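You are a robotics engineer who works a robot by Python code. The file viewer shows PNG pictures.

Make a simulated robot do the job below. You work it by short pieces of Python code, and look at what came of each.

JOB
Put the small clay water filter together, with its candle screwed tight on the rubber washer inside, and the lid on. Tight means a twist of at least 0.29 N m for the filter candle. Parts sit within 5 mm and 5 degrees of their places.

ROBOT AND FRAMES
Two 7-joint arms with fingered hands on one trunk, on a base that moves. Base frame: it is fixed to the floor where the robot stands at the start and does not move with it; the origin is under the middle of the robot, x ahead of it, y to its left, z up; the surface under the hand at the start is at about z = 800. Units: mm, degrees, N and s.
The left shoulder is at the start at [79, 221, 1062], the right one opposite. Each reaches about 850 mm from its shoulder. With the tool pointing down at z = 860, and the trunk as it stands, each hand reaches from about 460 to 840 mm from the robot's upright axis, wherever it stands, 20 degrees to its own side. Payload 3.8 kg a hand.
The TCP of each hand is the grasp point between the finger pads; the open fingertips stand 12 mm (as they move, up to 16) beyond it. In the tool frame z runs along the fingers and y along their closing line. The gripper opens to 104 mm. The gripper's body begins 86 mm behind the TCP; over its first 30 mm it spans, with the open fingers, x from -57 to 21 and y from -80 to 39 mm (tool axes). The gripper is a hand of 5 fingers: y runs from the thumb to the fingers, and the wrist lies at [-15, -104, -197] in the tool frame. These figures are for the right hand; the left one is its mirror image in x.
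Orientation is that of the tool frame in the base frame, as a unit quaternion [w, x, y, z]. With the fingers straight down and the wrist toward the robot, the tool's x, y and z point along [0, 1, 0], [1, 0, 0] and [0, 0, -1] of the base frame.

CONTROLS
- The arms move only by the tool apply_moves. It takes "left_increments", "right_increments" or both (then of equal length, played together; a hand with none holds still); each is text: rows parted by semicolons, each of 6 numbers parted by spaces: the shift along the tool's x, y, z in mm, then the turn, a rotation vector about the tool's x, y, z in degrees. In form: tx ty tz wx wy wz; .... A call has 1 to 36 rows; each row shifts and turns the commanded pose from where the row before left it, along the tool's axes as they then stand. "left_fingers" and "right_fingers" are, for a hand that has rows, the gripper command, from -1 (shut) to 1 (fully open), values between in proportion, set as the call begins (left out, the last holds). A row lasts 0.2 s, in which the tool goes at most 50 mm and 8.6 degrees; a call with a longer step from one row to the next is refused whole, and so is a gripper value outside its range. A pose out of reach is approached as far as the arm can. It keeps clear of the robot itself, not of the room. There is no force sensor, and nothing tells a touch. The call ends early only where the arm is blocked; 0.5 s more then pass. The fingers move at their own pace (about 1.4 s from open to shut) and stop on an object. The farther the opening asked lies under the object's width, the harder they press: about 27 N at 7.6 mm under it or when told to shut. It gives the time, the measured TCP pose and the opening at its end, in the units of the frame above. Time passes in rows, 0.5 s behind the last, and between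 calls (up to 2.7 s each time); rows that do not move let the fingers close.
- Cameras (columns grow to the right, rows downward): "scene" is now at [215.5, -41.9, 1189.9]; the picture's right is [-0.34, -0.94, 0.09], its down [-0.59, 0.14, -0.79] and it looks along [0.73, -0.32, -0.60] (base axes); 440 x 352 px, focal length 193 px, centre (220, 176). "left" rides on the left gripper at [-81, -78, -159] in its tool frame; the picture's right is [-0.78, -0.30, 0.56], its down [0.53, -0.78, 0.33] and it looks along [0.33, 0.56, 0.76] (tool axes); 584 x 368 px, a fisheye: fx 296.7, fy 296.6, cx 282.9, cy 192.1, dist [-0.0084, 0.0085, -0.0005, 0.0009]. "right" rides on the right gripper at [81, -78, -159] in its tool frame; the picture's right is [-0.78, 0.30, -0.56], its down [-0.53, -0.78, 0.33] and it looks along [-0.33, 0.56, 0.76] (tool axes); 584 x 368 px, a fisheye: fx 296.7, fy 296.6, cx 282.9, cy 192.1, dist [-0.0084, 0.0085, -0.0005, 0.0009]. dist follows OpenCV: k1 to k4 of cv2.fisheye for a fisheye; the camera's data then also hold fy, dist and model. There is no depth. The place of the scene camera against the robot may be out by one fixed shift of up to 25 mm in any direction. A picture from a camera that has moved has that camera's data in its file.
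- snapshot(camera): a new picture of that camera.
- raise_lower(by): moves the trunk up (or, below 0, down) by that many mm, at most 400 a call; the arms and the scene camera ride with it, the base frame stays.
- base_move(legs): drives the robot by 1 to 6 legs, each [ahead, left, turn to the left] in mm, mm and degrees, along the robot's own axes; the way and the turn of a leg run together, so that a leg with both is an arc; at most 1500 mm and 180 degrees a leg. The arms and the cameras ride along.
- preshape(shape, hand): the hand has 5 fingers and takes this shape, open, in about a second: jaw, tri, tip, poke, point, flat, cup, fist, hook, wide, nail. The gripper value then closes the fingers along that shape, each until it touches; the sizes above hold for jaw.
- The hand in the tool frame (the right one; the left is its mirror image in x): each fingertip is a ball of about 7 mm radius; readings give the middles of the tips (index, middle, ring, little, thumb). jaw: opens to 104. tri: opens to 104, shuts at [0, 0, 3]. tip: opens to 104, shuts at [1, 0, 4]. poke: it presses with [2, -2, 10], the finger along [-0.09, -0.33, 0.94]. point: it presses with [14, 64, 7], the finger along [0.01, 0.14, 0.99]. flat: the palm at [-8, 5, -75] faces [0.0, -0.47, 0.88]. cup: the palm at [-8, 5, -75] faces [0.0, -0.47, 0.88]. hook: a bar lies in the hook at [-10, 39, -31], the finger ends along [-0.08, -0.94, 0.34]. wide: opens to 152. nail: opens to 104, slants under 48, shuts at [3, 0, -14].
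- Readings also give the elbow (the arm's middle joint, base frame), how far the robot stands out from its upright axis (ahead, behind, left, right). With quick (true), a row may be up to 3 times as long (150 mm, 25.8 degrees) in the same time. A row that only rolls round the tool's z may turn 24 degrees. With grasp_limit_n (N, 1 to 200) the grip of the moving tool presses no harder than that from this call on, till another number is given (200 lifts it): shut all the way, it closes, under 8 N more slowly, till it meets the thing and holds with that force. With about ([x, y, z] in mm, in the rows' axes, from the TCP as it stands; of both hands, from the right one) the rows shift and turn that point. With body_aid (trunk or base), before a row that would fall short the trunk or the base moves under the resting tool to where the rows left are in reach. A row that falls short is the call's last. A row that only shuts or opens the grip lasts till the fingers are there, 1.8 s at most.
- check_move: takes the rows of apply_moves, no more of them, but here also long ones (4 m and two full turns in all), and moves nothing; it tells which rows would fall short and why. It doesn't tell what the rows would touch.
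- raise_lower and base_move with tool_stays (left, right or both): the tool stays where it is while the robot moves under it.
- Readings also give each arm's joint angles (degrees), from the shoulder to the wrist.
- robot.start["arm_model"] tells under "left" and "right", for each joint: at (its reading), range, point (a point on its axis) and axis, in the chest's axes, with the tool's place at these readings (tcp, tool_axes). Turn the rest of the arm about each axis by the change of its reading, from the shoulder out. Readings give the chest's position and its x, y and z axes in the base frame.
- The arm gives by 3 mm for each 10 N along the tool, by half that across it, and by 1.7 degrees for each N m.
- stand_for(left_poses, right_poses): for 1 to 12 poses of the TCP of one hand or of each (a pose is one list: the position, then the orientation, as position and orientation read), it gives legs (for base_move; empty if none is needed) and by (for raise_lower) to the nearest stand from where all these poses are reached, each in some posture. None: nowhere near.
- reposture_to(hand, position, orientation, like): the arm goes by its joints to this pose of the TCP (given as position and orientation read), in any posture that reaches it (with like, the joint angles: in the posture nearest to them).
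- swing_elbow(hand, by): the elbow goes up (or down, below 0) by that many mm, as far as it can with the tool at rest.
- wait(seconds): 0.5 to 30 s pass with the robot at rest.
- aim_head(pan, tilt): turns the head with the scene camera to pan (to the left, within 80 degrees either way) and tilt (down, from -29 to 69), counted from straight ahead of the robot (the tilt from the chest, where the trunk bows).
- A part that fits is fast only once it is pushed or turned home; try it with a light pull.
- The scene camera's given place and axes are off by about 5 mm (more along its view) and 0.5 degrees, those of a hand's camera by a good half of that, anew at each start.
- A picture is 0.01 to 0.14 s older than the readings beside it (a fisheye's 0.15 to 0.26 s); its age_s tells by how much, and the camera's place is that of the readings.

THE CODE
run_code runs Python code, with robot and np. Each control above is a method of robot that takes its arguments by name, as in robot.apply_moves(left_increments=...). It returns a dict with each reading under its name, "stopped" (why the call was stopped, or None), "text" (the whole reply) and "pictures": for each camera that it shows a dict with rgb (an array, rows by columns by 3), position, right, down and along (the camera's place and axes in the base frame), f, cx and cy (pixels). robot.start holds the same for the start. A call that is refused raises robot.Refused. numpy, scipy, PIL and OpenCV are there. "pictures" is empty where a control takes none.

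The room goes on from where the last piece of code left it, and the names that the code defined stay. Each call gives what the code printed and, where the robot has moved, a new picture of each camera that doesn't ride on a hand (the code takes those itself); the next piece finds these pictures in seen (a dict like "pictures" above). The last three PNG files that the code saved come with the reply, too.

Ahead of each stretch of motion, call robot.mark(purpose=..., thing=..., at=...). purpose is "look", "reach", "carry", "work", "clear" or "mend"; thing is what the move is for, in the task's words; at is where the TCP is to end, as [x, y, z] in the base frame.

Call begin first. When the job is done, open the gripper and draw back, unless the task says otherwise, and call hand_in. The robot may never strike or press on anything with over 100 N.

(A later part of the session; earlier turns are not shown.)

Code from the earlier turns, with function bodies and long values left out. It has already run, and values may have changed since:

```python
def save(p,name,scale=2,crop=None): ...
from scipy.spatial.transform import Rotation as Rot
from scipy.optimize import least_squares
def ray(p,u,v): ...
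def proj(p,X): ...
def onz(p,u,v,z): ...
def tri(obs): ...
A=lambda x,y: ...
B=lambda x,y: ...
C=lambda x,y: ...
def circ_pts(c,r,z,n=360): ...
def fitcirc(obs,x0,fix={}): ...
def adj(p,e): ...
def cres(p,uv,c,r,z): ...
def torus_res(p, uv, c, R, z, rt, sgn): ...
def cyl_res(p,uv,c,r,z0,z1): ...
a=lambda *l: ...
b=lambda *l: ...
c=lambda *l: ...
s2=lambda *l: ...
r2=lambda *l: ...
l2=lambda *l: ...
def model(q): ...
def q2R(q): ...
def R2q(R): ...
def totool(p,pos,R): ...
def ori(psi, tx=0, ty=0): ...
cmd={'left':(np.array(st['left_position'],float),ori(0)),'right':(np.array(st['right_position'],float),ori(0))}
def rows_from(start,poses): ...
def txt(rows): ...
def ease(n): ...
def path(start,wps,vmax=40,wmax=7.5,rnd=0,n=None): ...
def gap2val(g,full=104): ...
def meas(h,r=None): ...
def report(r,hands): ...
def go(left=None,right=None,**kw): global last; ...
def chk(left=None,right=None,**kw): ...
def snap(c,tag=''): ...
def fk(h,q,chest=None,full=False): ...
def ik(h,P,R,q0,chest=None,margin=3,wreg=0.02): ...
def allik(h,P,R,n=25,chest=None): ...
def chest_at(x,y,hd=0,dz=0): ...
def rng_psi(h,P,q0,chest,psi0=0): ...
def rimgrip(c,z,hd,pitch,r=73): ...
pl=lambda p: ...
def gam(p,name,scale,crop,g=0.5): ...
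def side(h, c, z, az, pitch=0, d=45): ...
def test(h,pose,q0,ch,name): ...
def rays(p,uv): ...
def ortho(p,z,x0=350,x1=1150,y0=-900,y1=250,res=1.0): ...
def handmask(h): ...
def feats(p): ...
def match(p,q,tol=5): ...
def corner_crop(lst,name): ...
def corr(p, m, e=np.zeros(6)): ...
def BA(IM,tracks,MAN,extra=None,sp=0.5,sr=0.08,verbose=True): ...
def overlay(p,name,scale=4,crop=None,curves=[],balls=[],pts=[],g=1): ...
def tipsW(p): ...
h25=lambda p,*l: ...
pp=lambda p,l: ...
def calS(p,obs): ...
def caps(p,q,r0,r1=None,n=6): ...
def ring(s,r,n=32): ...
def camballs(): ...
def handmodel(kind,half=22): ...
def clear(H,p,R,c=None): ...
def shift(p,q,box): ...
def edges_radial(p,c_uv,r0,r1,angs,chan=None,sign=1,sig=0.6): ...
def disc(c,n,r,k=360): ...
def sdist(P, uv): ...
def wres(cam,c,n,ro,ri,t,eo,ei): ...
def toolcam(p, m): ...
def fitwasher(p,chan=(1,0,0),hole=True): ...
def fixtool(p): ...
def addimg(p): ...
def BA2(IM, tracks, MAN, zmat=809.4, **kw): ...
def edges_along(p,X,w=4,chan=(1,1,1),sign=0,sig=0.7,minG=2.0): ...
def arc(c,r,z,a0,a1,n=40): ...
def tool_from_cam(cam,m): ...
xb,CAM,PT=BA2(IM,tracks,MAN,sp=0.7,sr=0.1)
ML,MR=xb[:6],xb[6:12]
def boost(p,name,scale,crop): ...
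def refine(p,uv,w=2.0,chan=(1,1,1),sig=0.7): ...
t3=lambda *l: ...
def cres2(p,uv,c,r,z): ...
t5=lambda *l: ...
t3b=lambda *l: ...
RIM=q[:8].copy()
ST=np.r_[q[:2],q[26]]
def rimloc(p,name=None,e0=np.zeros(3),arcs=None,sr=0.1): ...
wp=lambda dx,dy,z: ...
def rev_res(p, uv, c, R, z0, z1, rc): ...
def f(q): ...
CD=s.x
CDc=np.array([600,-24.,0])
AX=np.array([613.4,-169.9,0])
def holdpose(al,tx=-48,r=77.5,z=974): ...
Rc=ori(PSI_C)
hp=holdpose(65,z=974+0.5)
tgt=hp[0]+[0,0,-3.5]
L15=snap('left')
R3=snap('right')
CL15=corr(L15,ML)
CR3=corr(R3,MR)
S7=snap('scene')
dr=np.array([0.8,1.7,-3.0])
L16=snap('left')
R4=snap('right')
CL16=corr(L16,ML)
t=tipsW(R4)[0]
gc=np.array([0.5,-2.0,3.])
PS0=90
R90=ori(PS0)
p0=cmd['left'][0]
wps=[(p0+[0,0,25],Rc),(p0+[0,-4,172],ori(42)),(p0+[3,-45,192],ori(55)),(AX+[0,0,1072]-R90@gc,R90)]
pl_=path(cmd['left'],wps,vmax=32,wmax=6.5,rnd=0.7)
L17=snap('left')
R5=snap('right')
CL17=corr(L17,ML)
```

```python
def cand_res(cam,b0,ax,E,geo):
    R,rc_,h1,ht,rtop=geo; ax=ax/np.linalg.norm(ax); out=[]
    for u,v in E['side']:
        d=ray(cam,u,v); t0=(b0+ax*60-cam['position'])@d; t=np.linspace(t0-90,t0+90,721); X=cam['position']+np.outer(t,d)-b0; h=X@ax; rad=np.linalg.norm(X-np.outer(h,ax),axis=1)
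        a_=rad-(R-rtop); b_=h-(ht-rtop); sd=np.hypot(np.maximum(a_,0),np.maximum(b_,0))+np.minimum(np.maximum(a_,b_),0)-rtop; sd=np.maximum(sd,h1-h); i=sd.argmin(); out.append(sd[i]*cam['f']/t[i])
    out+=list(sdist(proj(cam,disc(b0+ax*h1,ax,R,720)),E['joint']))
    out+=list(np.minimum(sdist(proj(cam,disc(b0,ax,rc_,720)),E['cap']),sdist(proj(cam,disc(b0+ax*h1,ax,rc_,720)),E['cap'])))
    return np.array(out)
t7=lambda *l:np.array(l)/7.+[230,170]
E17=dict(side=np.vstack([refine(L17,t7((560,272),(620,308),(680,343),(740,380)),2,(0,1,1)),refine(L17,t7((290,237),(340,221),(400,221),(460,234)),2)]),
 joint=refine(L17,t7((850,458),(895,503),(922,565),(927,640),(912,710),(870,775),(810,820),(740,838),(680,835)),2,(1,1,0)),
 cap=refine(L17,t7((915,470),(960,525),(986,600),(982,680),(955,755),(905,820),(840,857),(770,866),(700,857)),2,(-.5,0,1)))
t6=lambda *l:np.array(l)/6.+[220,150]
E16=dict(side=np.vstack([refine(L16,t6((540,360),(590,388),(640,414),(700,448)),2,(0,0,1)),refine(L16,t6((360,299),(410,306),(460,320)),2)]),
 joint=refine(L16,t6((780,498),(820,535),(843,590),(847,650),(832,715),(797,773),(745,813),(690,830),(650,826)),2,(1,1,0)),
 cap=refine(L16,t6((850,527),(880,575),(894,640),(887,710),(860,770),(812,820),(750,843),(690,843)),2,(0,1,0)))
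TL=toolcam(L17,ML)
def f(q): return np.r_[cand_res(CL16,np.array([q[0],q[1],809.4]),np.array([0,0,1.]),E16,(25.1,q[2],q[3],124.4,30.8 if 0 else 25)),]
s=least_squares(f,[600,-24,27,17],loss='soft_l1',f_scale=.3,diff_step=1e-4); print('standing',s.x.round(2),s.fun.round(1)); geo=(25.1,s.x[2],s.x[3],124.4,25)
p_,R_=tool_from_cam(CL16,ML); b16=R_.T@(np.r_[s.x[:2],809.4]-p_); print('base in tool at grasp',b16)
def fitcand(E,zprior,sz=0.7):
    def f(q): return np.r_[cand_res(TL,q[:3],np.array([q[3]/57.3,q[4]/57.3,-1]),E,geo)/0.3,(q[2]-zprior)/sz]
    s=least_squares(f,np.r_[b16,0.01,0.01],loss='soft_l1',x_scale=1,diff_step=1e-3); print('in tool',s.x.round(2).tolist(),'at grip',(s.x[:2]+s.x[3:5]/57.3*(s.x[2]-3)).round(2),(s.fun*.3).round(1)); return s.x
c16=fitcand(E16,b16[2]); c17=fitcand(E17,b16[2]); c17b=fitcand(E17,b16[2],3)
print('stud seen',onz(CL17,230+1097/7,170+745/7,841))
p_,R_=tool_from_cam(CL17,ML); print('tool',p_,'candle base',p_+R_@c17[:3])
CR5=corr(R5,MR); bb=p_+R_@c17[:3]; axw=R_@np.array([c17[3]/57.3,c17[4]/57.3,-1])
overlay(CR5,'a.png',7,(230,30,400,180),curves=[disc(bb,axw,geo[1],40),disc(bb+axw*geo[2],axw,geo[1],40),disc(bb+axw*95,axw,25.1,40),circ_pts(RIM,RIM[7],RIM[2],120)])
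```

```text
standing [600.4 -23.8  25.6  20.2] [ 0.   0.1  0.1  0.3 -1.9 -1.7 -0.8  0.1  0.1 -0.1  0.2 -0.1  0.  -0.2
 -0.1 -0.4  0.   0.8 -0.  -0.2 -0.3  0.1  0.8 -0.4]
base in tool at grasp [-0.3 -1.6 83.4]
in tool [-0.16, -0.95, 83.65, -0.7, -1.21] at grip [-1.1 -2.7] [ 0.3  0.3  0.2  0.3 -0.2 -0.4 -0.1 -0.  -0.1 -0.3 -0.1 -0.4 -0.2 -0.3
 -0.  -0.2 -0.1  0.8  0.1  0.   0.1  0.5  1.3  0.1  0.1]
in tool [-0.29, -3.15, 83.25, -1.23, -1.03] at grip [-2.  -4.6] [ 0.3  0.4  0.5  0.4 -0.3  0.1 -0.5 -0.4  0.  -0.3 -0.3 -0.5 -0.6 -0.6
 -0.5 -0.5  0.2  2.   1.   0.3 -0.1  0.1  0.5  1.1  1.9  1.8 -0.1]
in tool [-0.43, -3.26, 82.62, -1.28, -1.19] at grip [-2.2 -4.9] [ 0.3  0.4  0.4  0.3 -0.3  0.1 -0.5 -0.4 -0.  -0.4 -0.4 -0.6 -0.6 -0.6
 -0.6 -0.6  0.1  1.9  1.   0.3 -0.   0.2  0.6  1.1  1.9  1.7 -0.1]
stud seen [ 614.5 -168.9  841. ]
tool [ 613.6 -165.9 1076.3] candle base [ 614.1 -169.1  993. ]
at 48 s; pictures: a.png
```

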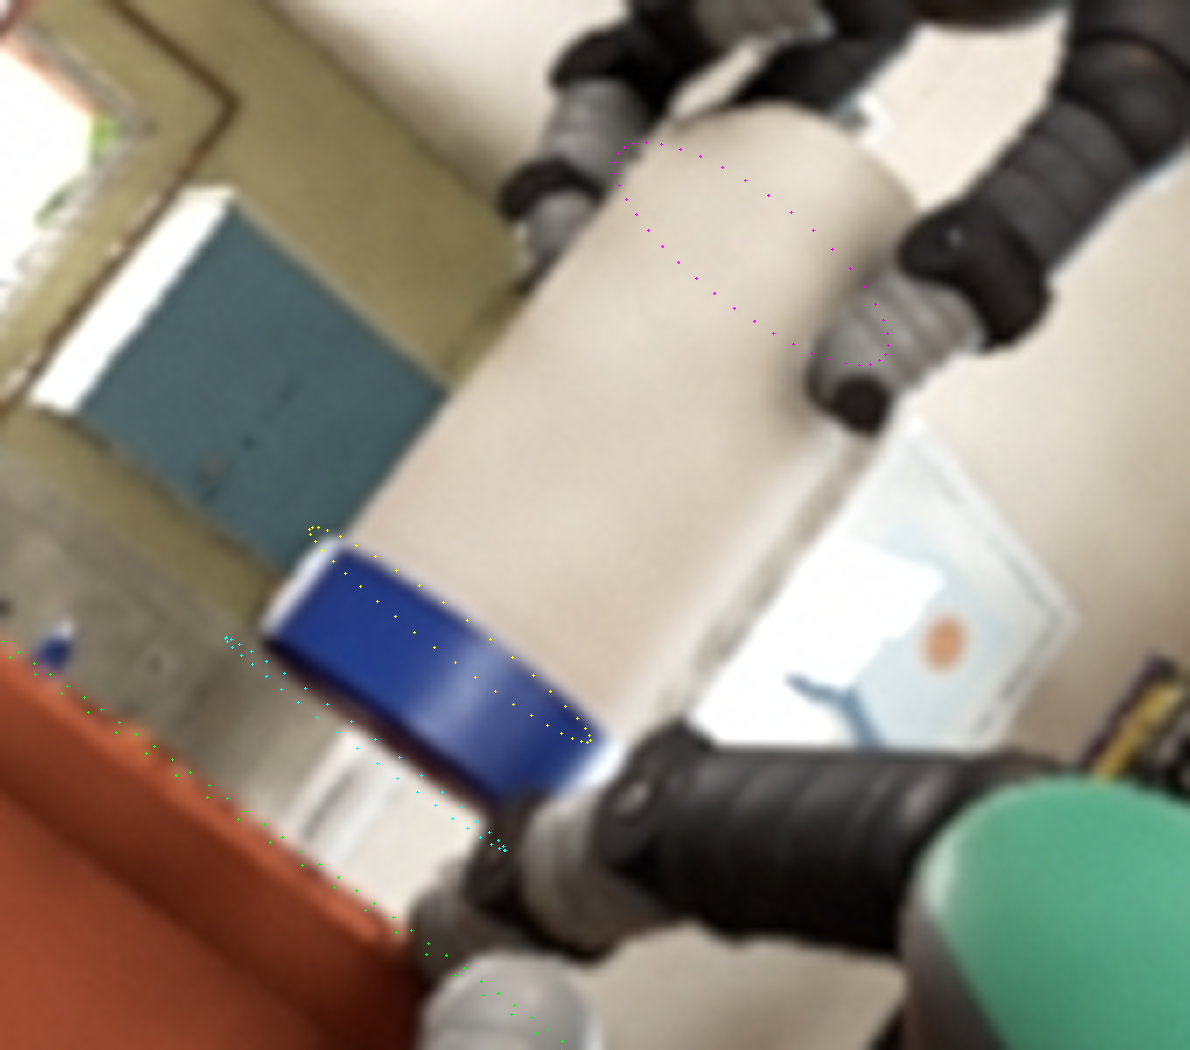

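```python
gax=np.array([0.0,-2.3,3.0])
Rtilt=Rot.from_rotvec(np.radians([0.3,-0.7,0])).as_matrix()   # tool tilt that stands the candle upright
axt=np.array([-0.8/57.3,-0.3/57.3,-1]); axt/=np.linalg.norm(axt)
Rtilt=Rot.align_vectors([[0,0,-1.]],[axt])[0].as_matrix()
gax=np.array([-0.6,-2.4,3.0])
def scr(psi,z,c):
    R=ori(psi)@Rtilt; return np.array([c[0],c[1],z-3])-R@gax,R
print(scr(90,935,AX)[1]@axt)
Cc=AX[:2]+[0.6,0.0]
r=go(left=path(cmd['left'],[scr(90,934,Cc)],vmax=26))
L18=snap('left'); CL18=corr(L18,ML)
overlay(CL18,'a.png',2.5,None,curves=[circ_pts(RIM,RIM[7],RIM[2],160),circ_pts(RIM,RIM[3],RIM[4],160),circ_pts(RIM,56.3,831.3,90)],pts=[ST],g=0.8); gam(L18,'c.png',7,(230,170,420,320),0.7)
```

```text
[-0.  0.  1.]
t 49.7 stopped None chest [96.0, -243.9, 1072.2] base [53.5, -237.7, -8.5]
left [ 613.6 -167.   934. ] err [0.2 0.5 0. ] rot err(base) [-0.04, 0.11, -0.12] gap 40.1 
  tips [[-9.2, 26.2, 3.8], [8.7, 25.5, 4.1], [25.5, -4.0, -65.9], [37.2, -4.8, -70.5], [-1.6, -32.4, 3.5]] 
  q [142.9, 13.8, -131.7, 85.1, 113.5, -100.4, 149.2] elbow [407.9, -18.5, 1230.0]
at 50 s; pictures: scene, a.png, c.png
```

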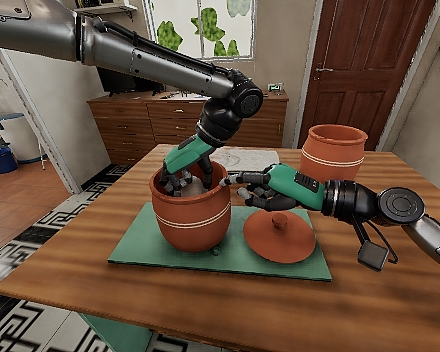

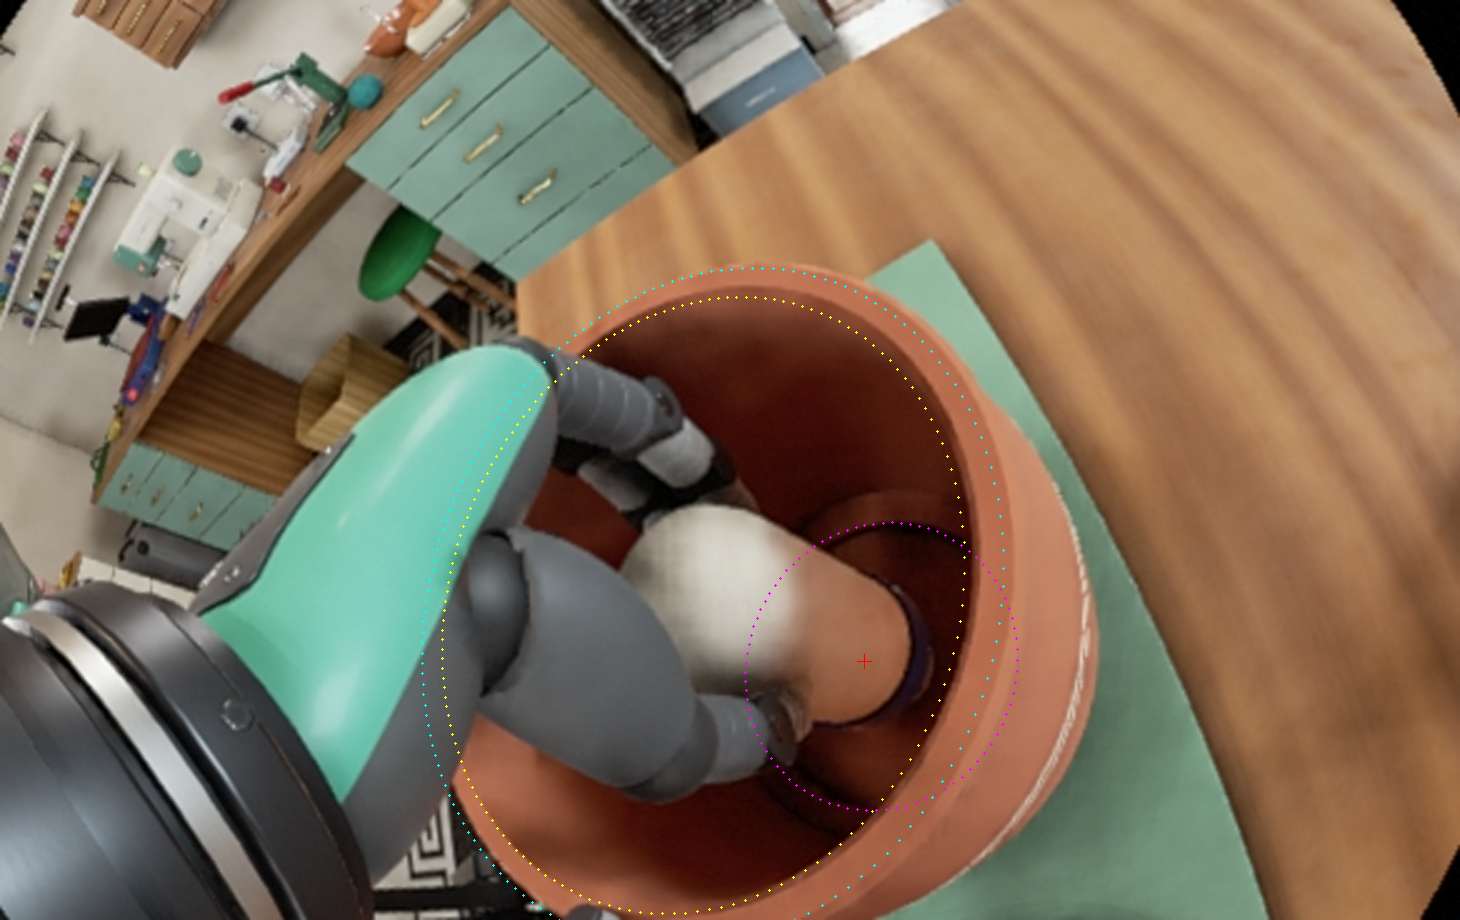

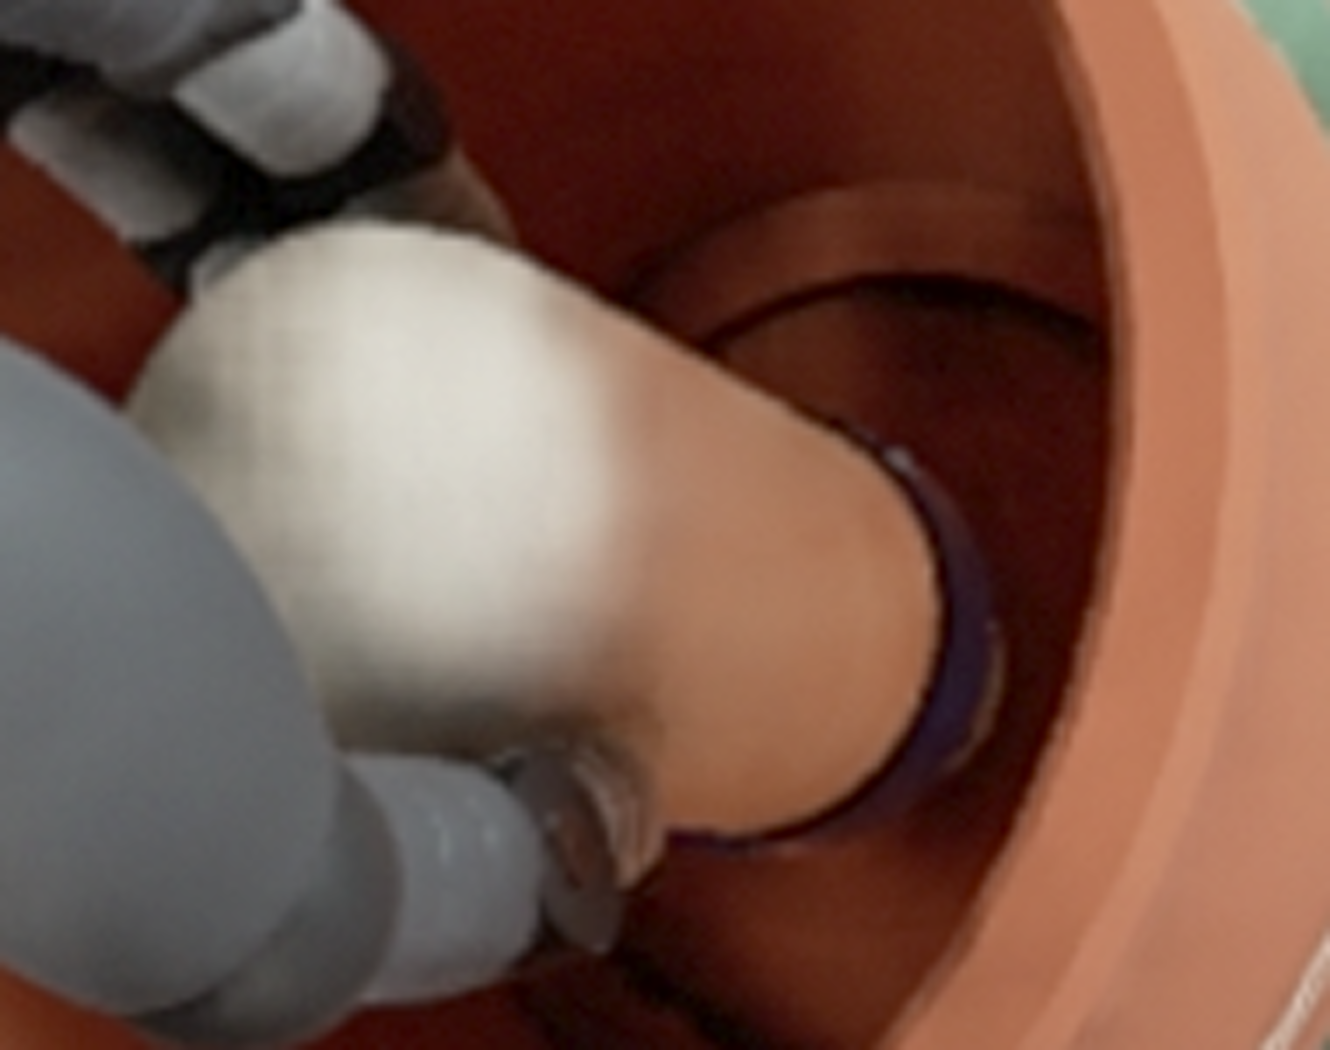

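```python
e0_18=refine(L18,t7((1060,15),(1100,130),(1125,260),(1131,400),(1116,560),(1080,700),(1030,820),(965,940),(910,1020)),2.5)
e1_18=refine(L18,t7((1160,15),(1200,130),(1224,260),(1228,400),(1212,560),(1175,700),(1125,830),(1060,950),(1010,1025)),2)
e2_18=refine(L18,np.array([(720,268),(760,262),(800,263),(840,272)])/2.5,3,(1,-2,0))
e0f=refine(L18,np.array([(640,315),(690,293),(740,286),(790,288),(840,305),(890,345),(930,400)])/2.5,2.5)
def f(e):
    cm=adj(CL18,e); cc=RIM[:2]
    return np.r_[np.r_[cres2(cm,e0_18,cc,RIM[3]+.6,RIM[4]+.6)*0.5,cres2(cm,e1_18,cc,RIM[7],RIM[2]),cres2(cm,e2_18,cc,RIM[5],RIM[6]),cres2(cm,e0f,cc,RIM[3]+1.0,RIM[4]+1.4)*0.5]/0.4,e[:3]/2,e[3:]/0.1]
s=least_squares(f,np.zeros(6)); print(s.x.round(2).tolist(),(s.fun*.4).round(1)); c18=adj(CL18,s.x)
E18=dict(side=np.vstack([refine(L18,t7((560,272),(620,307),(680,340),(740,375),(800,410)),2),refine(L18,t7((290,237),(340,221),(400,221),(460,234)),2)]),
 joint=refine(L18,t7((860,452),(905,498),(933,560),(942,635),(926,705),(885,770),(825,815),(750,836),(690,833)),2,(1,1,0)),cap=np.zeros((0,2)))
c18f=fitcand(E18,83.3)
p_,R_=tool_from_cam(c18,ML); print('tool',p_,np.degrees(Rot.from_matrix(R_@cmd['left'][1].T).as_rotvec()).round(2).tolist(),'base-axis',p_+R_@c18f[:3]-ST,'axis',R_@np.array([c18f[3],c18f[4],-57.3]))
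bb=p_+R_@c18f[:3]; axw=R_@np.array([c18f[3]/57.3,c18f[4]/57.3,-1])
overlay(c18,'a.png',7,(250,150,420,340),curves=[circ_pts(RIM,RIM[7],RIM[2],200),circ_pts(RIM,RIM[3],RIM[4],200),circ_pts(RIM,56.3,831.3,120),circ_pts(RIM,18,825.5,50),disc(bb+axw*20,axw,25.1,50)],g=0.6)
```

```text
[-2.12, -0.71, 2.07, -0.02, -0.03, 0.01] [ 0.5  0.4  0.4  0.4  0.5 -0.7 -0.7  0.8 -0.6 -0.3 -0.1 -0.2  0.1  0.1
  0.2  0.4 -0.1 -0.4 -0.1  0.8 -0.9 -1.   0.4  0.4  0.5  0.3  0.4  0.3
 -0.3 -0.4 -0.1  0.4 -0.1 -0.1  0. ]
in tool [-1.35, -2.22, 83.11, -1.1, -2.07] at grip [-2.9 -5.1] [ 0.1  0.1  0.1  0.1 -0.   0.1  0.1 -0.4 -0.4 -0.  -0.  -0.   0.1 -0.1
  0.  -0.1  0.   0.1 -0.1]
tool [ 611.4 -167.9  935.7] [-0.08, -0.09, -0.19] base-axis [ 0.6 -0.8 12.9] axis [ 0.2 -1.7 57.3]
at 50 s; pictures: a.png
```

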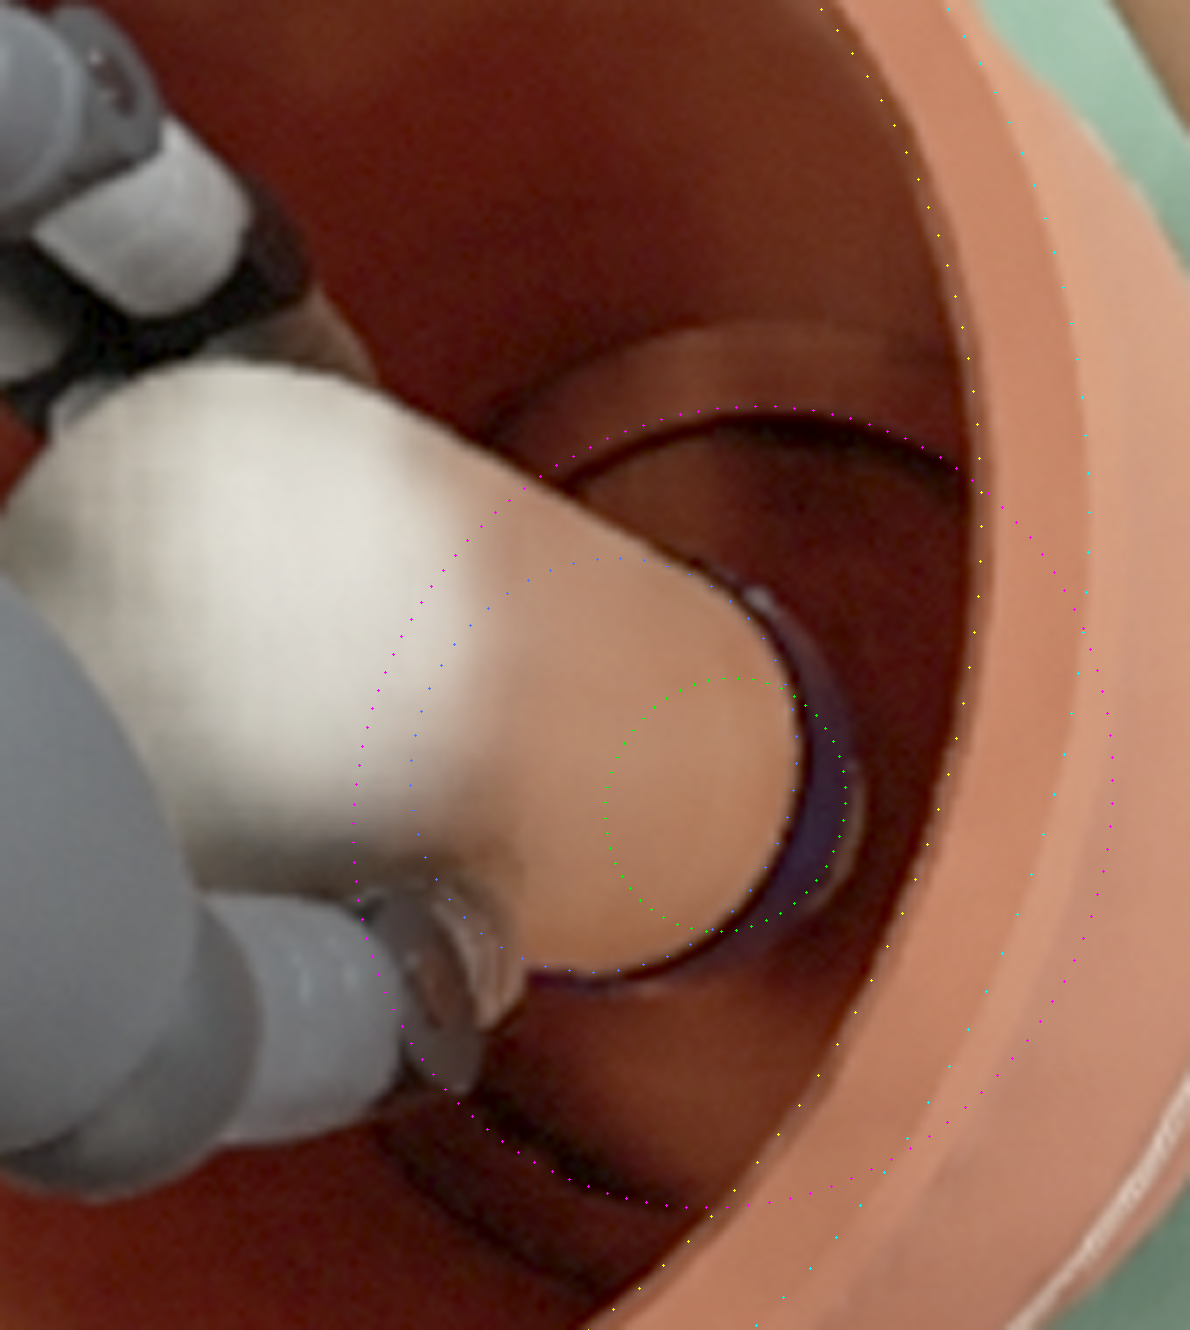

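```python
robot.mark(purpose='work',thing='screw the filter candle onto the stud',at=[613,-170,912])
r=go(left=[scr(90,z,Cc) for z in (931,926,922,919,916)])
L19=snap('left'); gam(L19,'a.png',7,(230,170,420,320),0.7); print('cap',shift(L18,L19,(340,240,368,292)),fixtool(L19)[0])
```

```text
t 51.1 stopped None chest [96.3, -243.7, 1072.1] base [53.5, -237.7, -8.5]
left [ 614.1 -168.8  916.7] err [ 0.7 -1.3  0.7] rot err(base) [0.07, 0.11, -0.11] gap 39.7 
  tips [[-9.2, 26.2, 3.8], [8.7, 25.5, 4.1], [25.5, -4.0, -65.9], [37.2, -4.8, -70.5], [-1.3, -32.1, 3.6]] 
  q [141.2, 13.8, -132.1, 85.9, 112.6, -98.9, 150.6] elbow [411.5, -21.7, 1220.3]
cap ([-0.32, -0.79], 0.942) [ 613.1 -167.3  915. ]
at 51 s; pictures: scene, a.png
```

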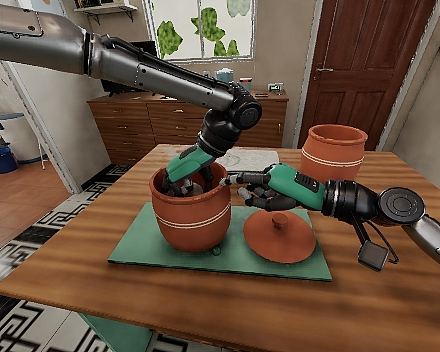

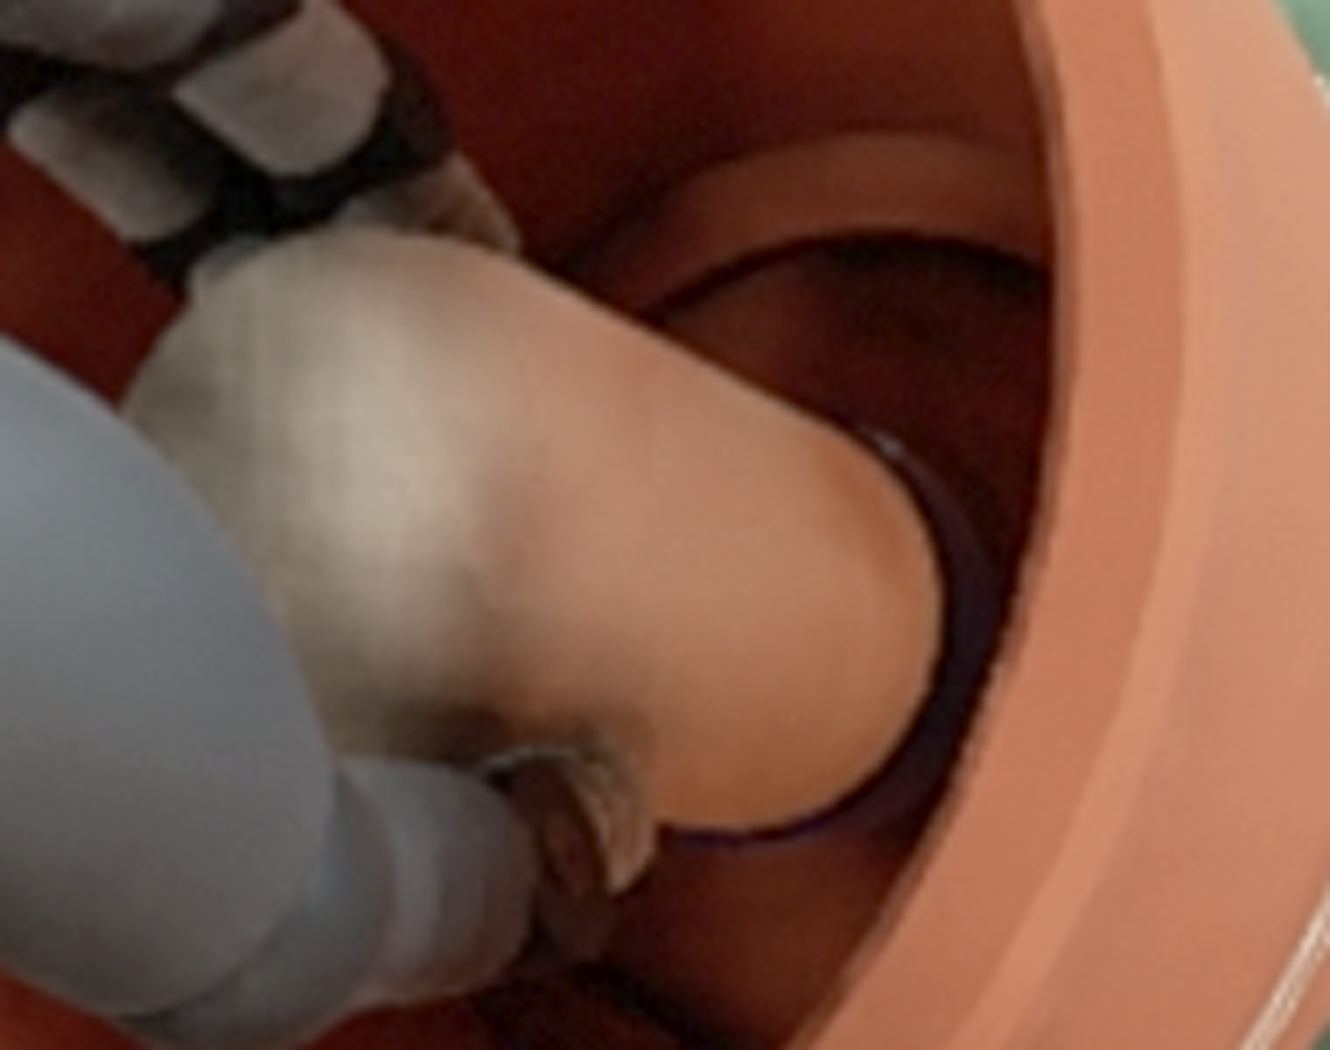

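```python
def motion(p,q,boxes):
    return [shift(p,q,b_)[0] for b_ in boxes]
r=go(left=[scr(90,z,Cc) for z in (914,912,911)])
L20=snap('left'); gam(L20,'a.png',7,(230,170,420,320),0.7); print('cap',shift(L19,L20,(335,235,366,275)),'top',shift(L19,L20,(268,196,300,212)),fixtool(L20)[0])
print('mat corner',shift(L19,L20,(352,60,385,95)),'pred for 5mm',proj(corr(L19,ML),PT['FL']+[0,0,5])-proj(corr(L19,ML),PT['FL']),proj(corr(L19,ML),PT['FL']))
gam(L20,'b.png',2.5,None,0.8)
```

```text
t 52.1 stopped None chest [95.0, -242.1, 1072.6] base [53.5, -237.7, -8.5]
left [ 614.7 -168.6  914.9] err [ 1.3 -1.1  3.9] rot err(base) [-0.16, -0.0, -0.23] gap 40.6 
  tips [[-9.2, 26.2, 3.8], [8.7, 25.5, 4.1], [25.5, -4.0, -65.9], [37.2, -4.8, -70.5], [-1.3, -32.1, 3.6]] 
  q [140.9, 13.8, -132.1, 85.8, 112.4, -98.8, 150.6] elbow [416.5, -18.2, 1221.9]
cap ([-1.69, 0.3], 0.989) top ([0.99, -1.61], 0.974) [ 612.3 -165.9  914.7]
mat corner ([-1.52, -0.33], 0.992) pred for 5mm [[-1.4 -2.5]] [[366.3  86.9]]
at 52 s; pictures: scene, a.png, b.png
```

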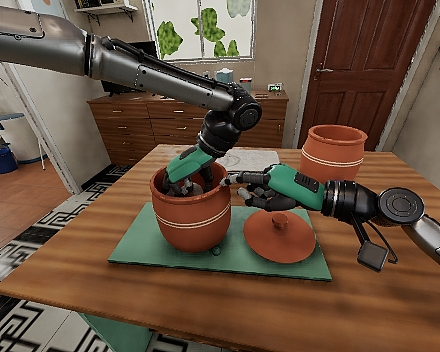

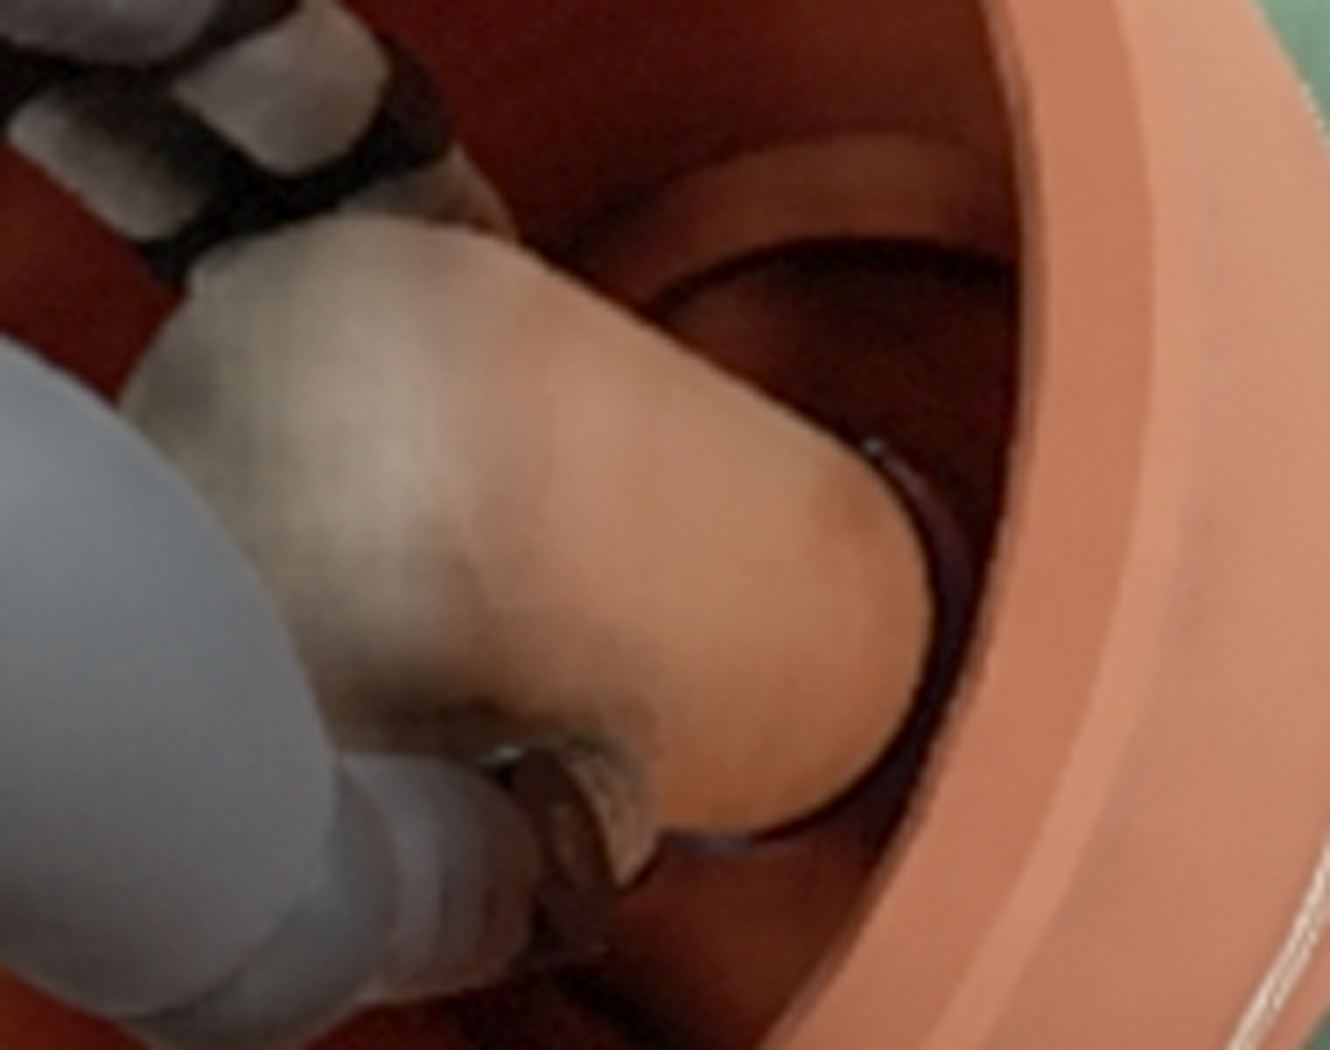

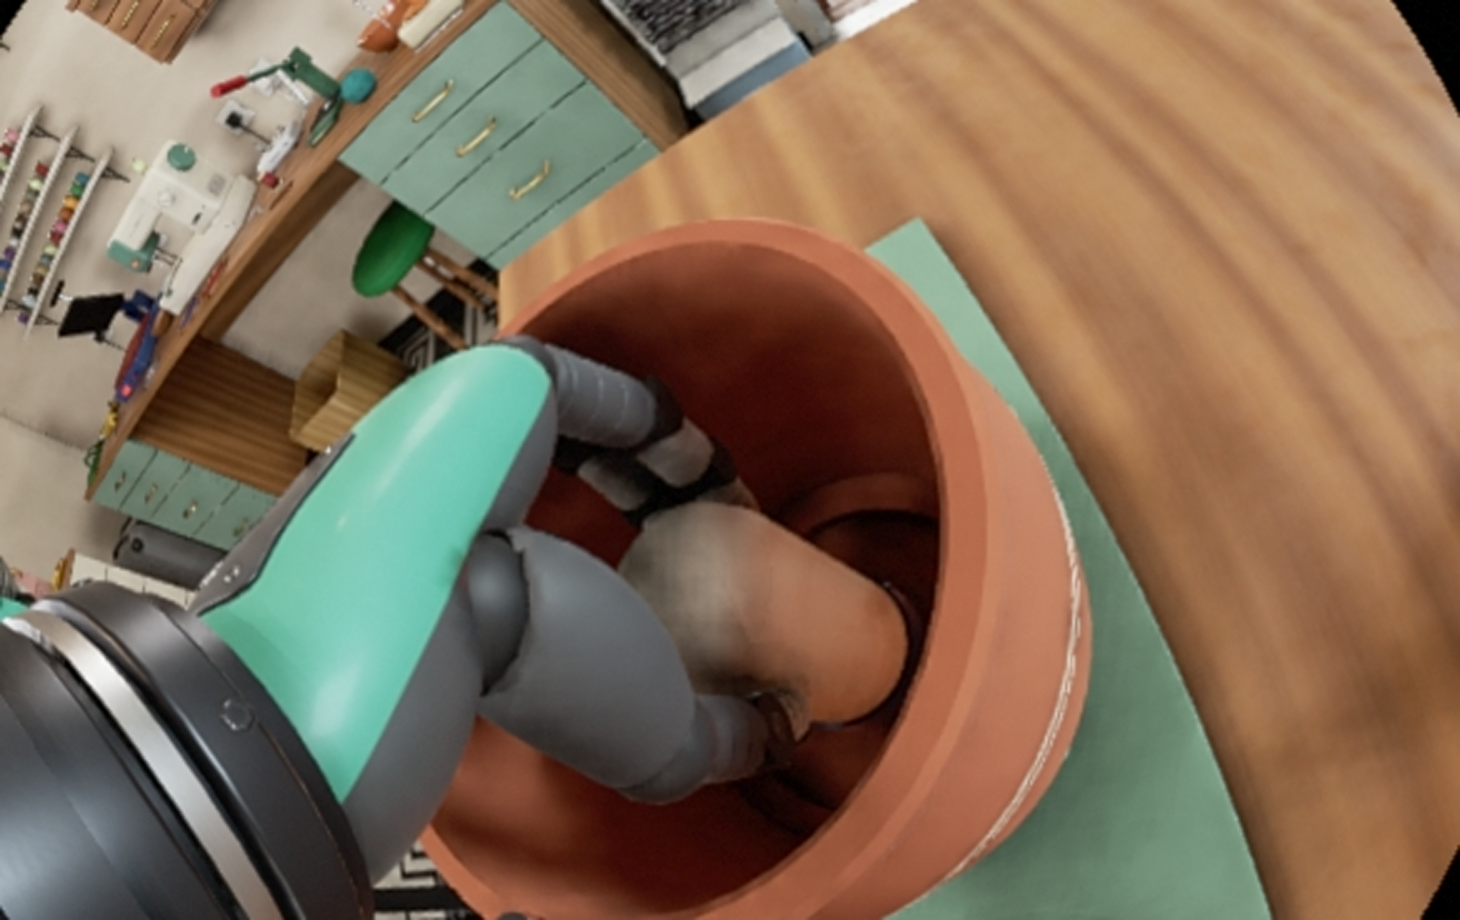

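```python
gax=np.array([-1.0,-2.3,3.0]); Cc=np.array([614.3,-170.0])
LOG=[]
def turn(p0,p1,z0,z1,step=8.3,ramp=True):
    n=1
    e=lambda n:(ease(n) if ramp else np.arange(1,n+1)/n)
    while np.diff(np.r_[0,e(n)]).max()*abs(p1-p0)>step: n+=1
    r=go(left=[scr(p0+(p1-p0)*t,z0+(z1-z0)*t,Cc) for t in e(n)])
    p=snap('left'); pf,Rf=fixtool(p); pm,Rm=meas('left')
    ye=[np.degrees(Rot.from_matrix(R@cmd['left'][1].T).as_rotvec())[2] for R in (Rf,Rm)]
    print('psi',p1,'z',pf[2].round(1),pm[2],'cam err',pf-cmd['left'][0],'yaw lag',np.round(ye,2).tolist(),'| right err',meas('right')[0]-cmd['right'][0])
    LOG.append((p1,pf,pm,ye,p)); return p
p=turn(90,-30,911,911); gam(p,'a.png',2.5,None,0.8)
```

```text
t 56.0 stopped None chest [94.5, -245.2, 1069.5] base [53.5, -237.7, -8.5]
left [ 617.4 -170.9  914.4] err [ 0.6 -0.6  3.4] rot err(base) [-0.16, -0.14, 0.1] gap 41.2 
  tips [[-9.2, 26.2, 3.8], [8.7, 25.5, 4.1], [25.5, -4.0, -65.9], [37.2, -4.8, -70.5], [0.4, -32.3, 2.7]] 
  q [138.7, 56.4, -120.4, 116.1, 83.0, -51.1, 42.2] elbow [359.9, 172.7, 1154.4]
psi -30 z 913.7 914.4 cam err [-0.  -0.4  2.7] yaw lag [0.02, 0.1] | right err [-1.3 -2.   3.7]
at 56 s; pictures: scene, a.png
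```

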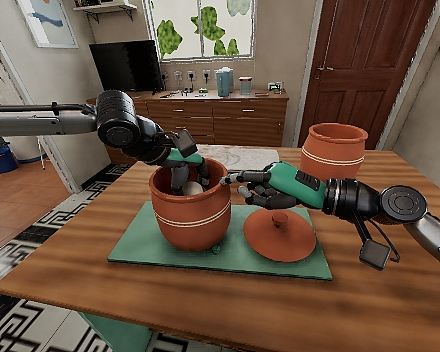

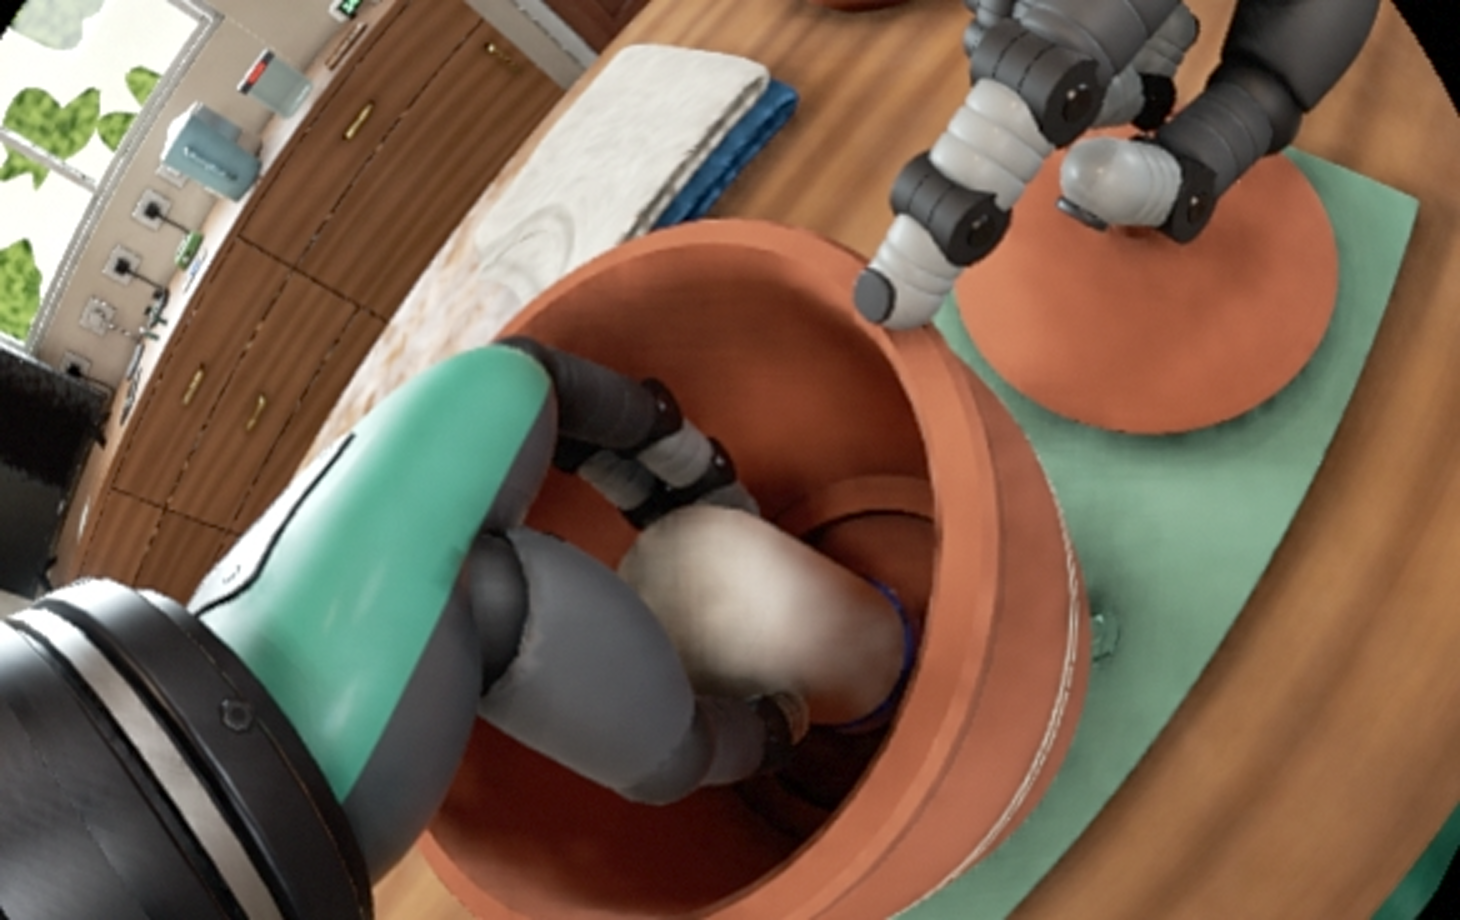

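```python
p=turn(-30,-120,911,910.5); gam(p,'a.png',2.5,None,0.8)
```

```text
t 59.1 stopped None chest [94.5, -243.6, 1072.6] base [53.5, -237.7, -8.5]
left [ 614.4 -170.5  913.3] err [0.4 2.  2.8] rot err(base) [-0.07, -0.11, -0.02] gap 40.3 
  tips [[-8.1, 25.2, 3.9], [9.5, 25.3, 4.3], [25.5, -4.0, -65.9], [37.2, -4.8, -70.5], [0.4, -32.3, 2.7]] 
  q [115.8, 42.8, -99.9, 77.7, 134.9, -83.0, -79.3] elbow [420.6, 110.0, 1105.5]
psi -120 z 913.4 913.3 cam err [-0.6 -0.5  2.9] yaw lag [-0.0, -0.02] | right err [-1.4 -1.8  3.4]
at 59 s; pictures: scene, a.png
```

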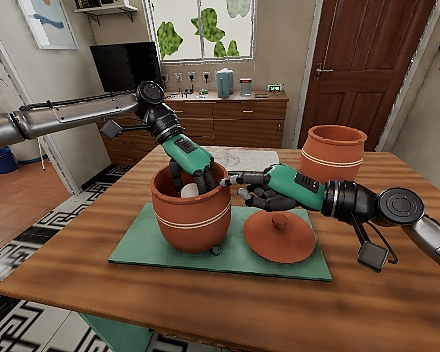

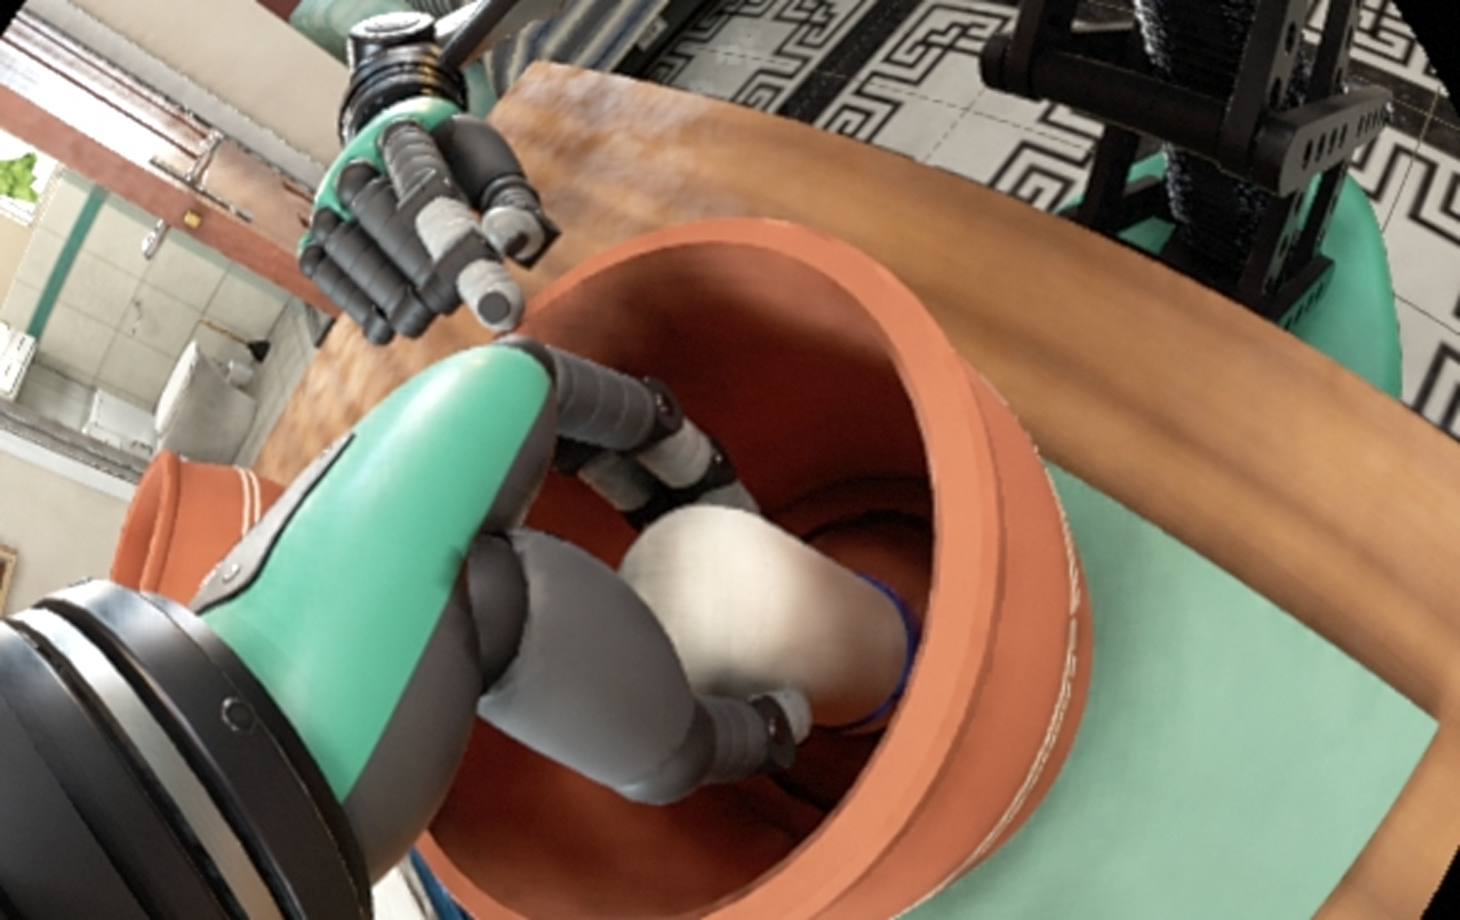

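```python
p=turn(-120,-170,910.5,910.2)
if np.mean(LOG[-1][3])<0.35:
    p=turn(-170,-208,910.2,910.0)
gam(p,'a.png',2.5,None,0.8)
```

```text
t 61.3 stopped None chest [94.8, -243.6, 1072.5] base [53.5, -237.7, -8.5]
left [ 612.8 -170.2  913.4] err [0.6 1.2 3.2] rot err(base) [-0.42, -0.05, 0.23] gap 40.2 
  tips [[-8.1, 25.2, 3.9], [9.5, 25.3, 4.3], [25.5, -4.0, -65.9], [37.2, -4.8, -70.5], [0.4, -32.3, 2.7]] 
  q [113.2, 25.4, -98.5, 58.6, 129.6, -112.6, -122.3] elbow [452.7, 28.5, 1102.8]
psi -170 z 913.1 913.4 cam err [-1.9  0.8  2.9] yaw lag [0.08, 0.23] | right err [-1.1 -1.6  3.2]
t 63.1 stopped None chest [94.8, -243.6, 1070.1] base [53.5, -237.7, -8.5]
left [ 612.5 -168.2  913.7] err [0.7 1.6 3.7] rot err(base) [-0.37, 0.09, 0.42] gap 40.1 
  tips [[-8.1, 25.2, 3.9], [9.5, 25.3, 4.3], [25.5, -4.0, -65.9], [37.2, -4.8, -70.5], [0.4, -32.3, 2.7]] 
  q [125.2, 15.0, -120.8, 59.1, 131.3, -115.8, -161.4] elbow [449.1, -18.3, 1150.6]
psi -208 z 912.1 913.7 cam err [-1.2  1.   2.1] yaw lag [0.25, 0.42] | right err [-1.1 -1.8  3.3]
at 63 s; pictures: scene, a.png
```

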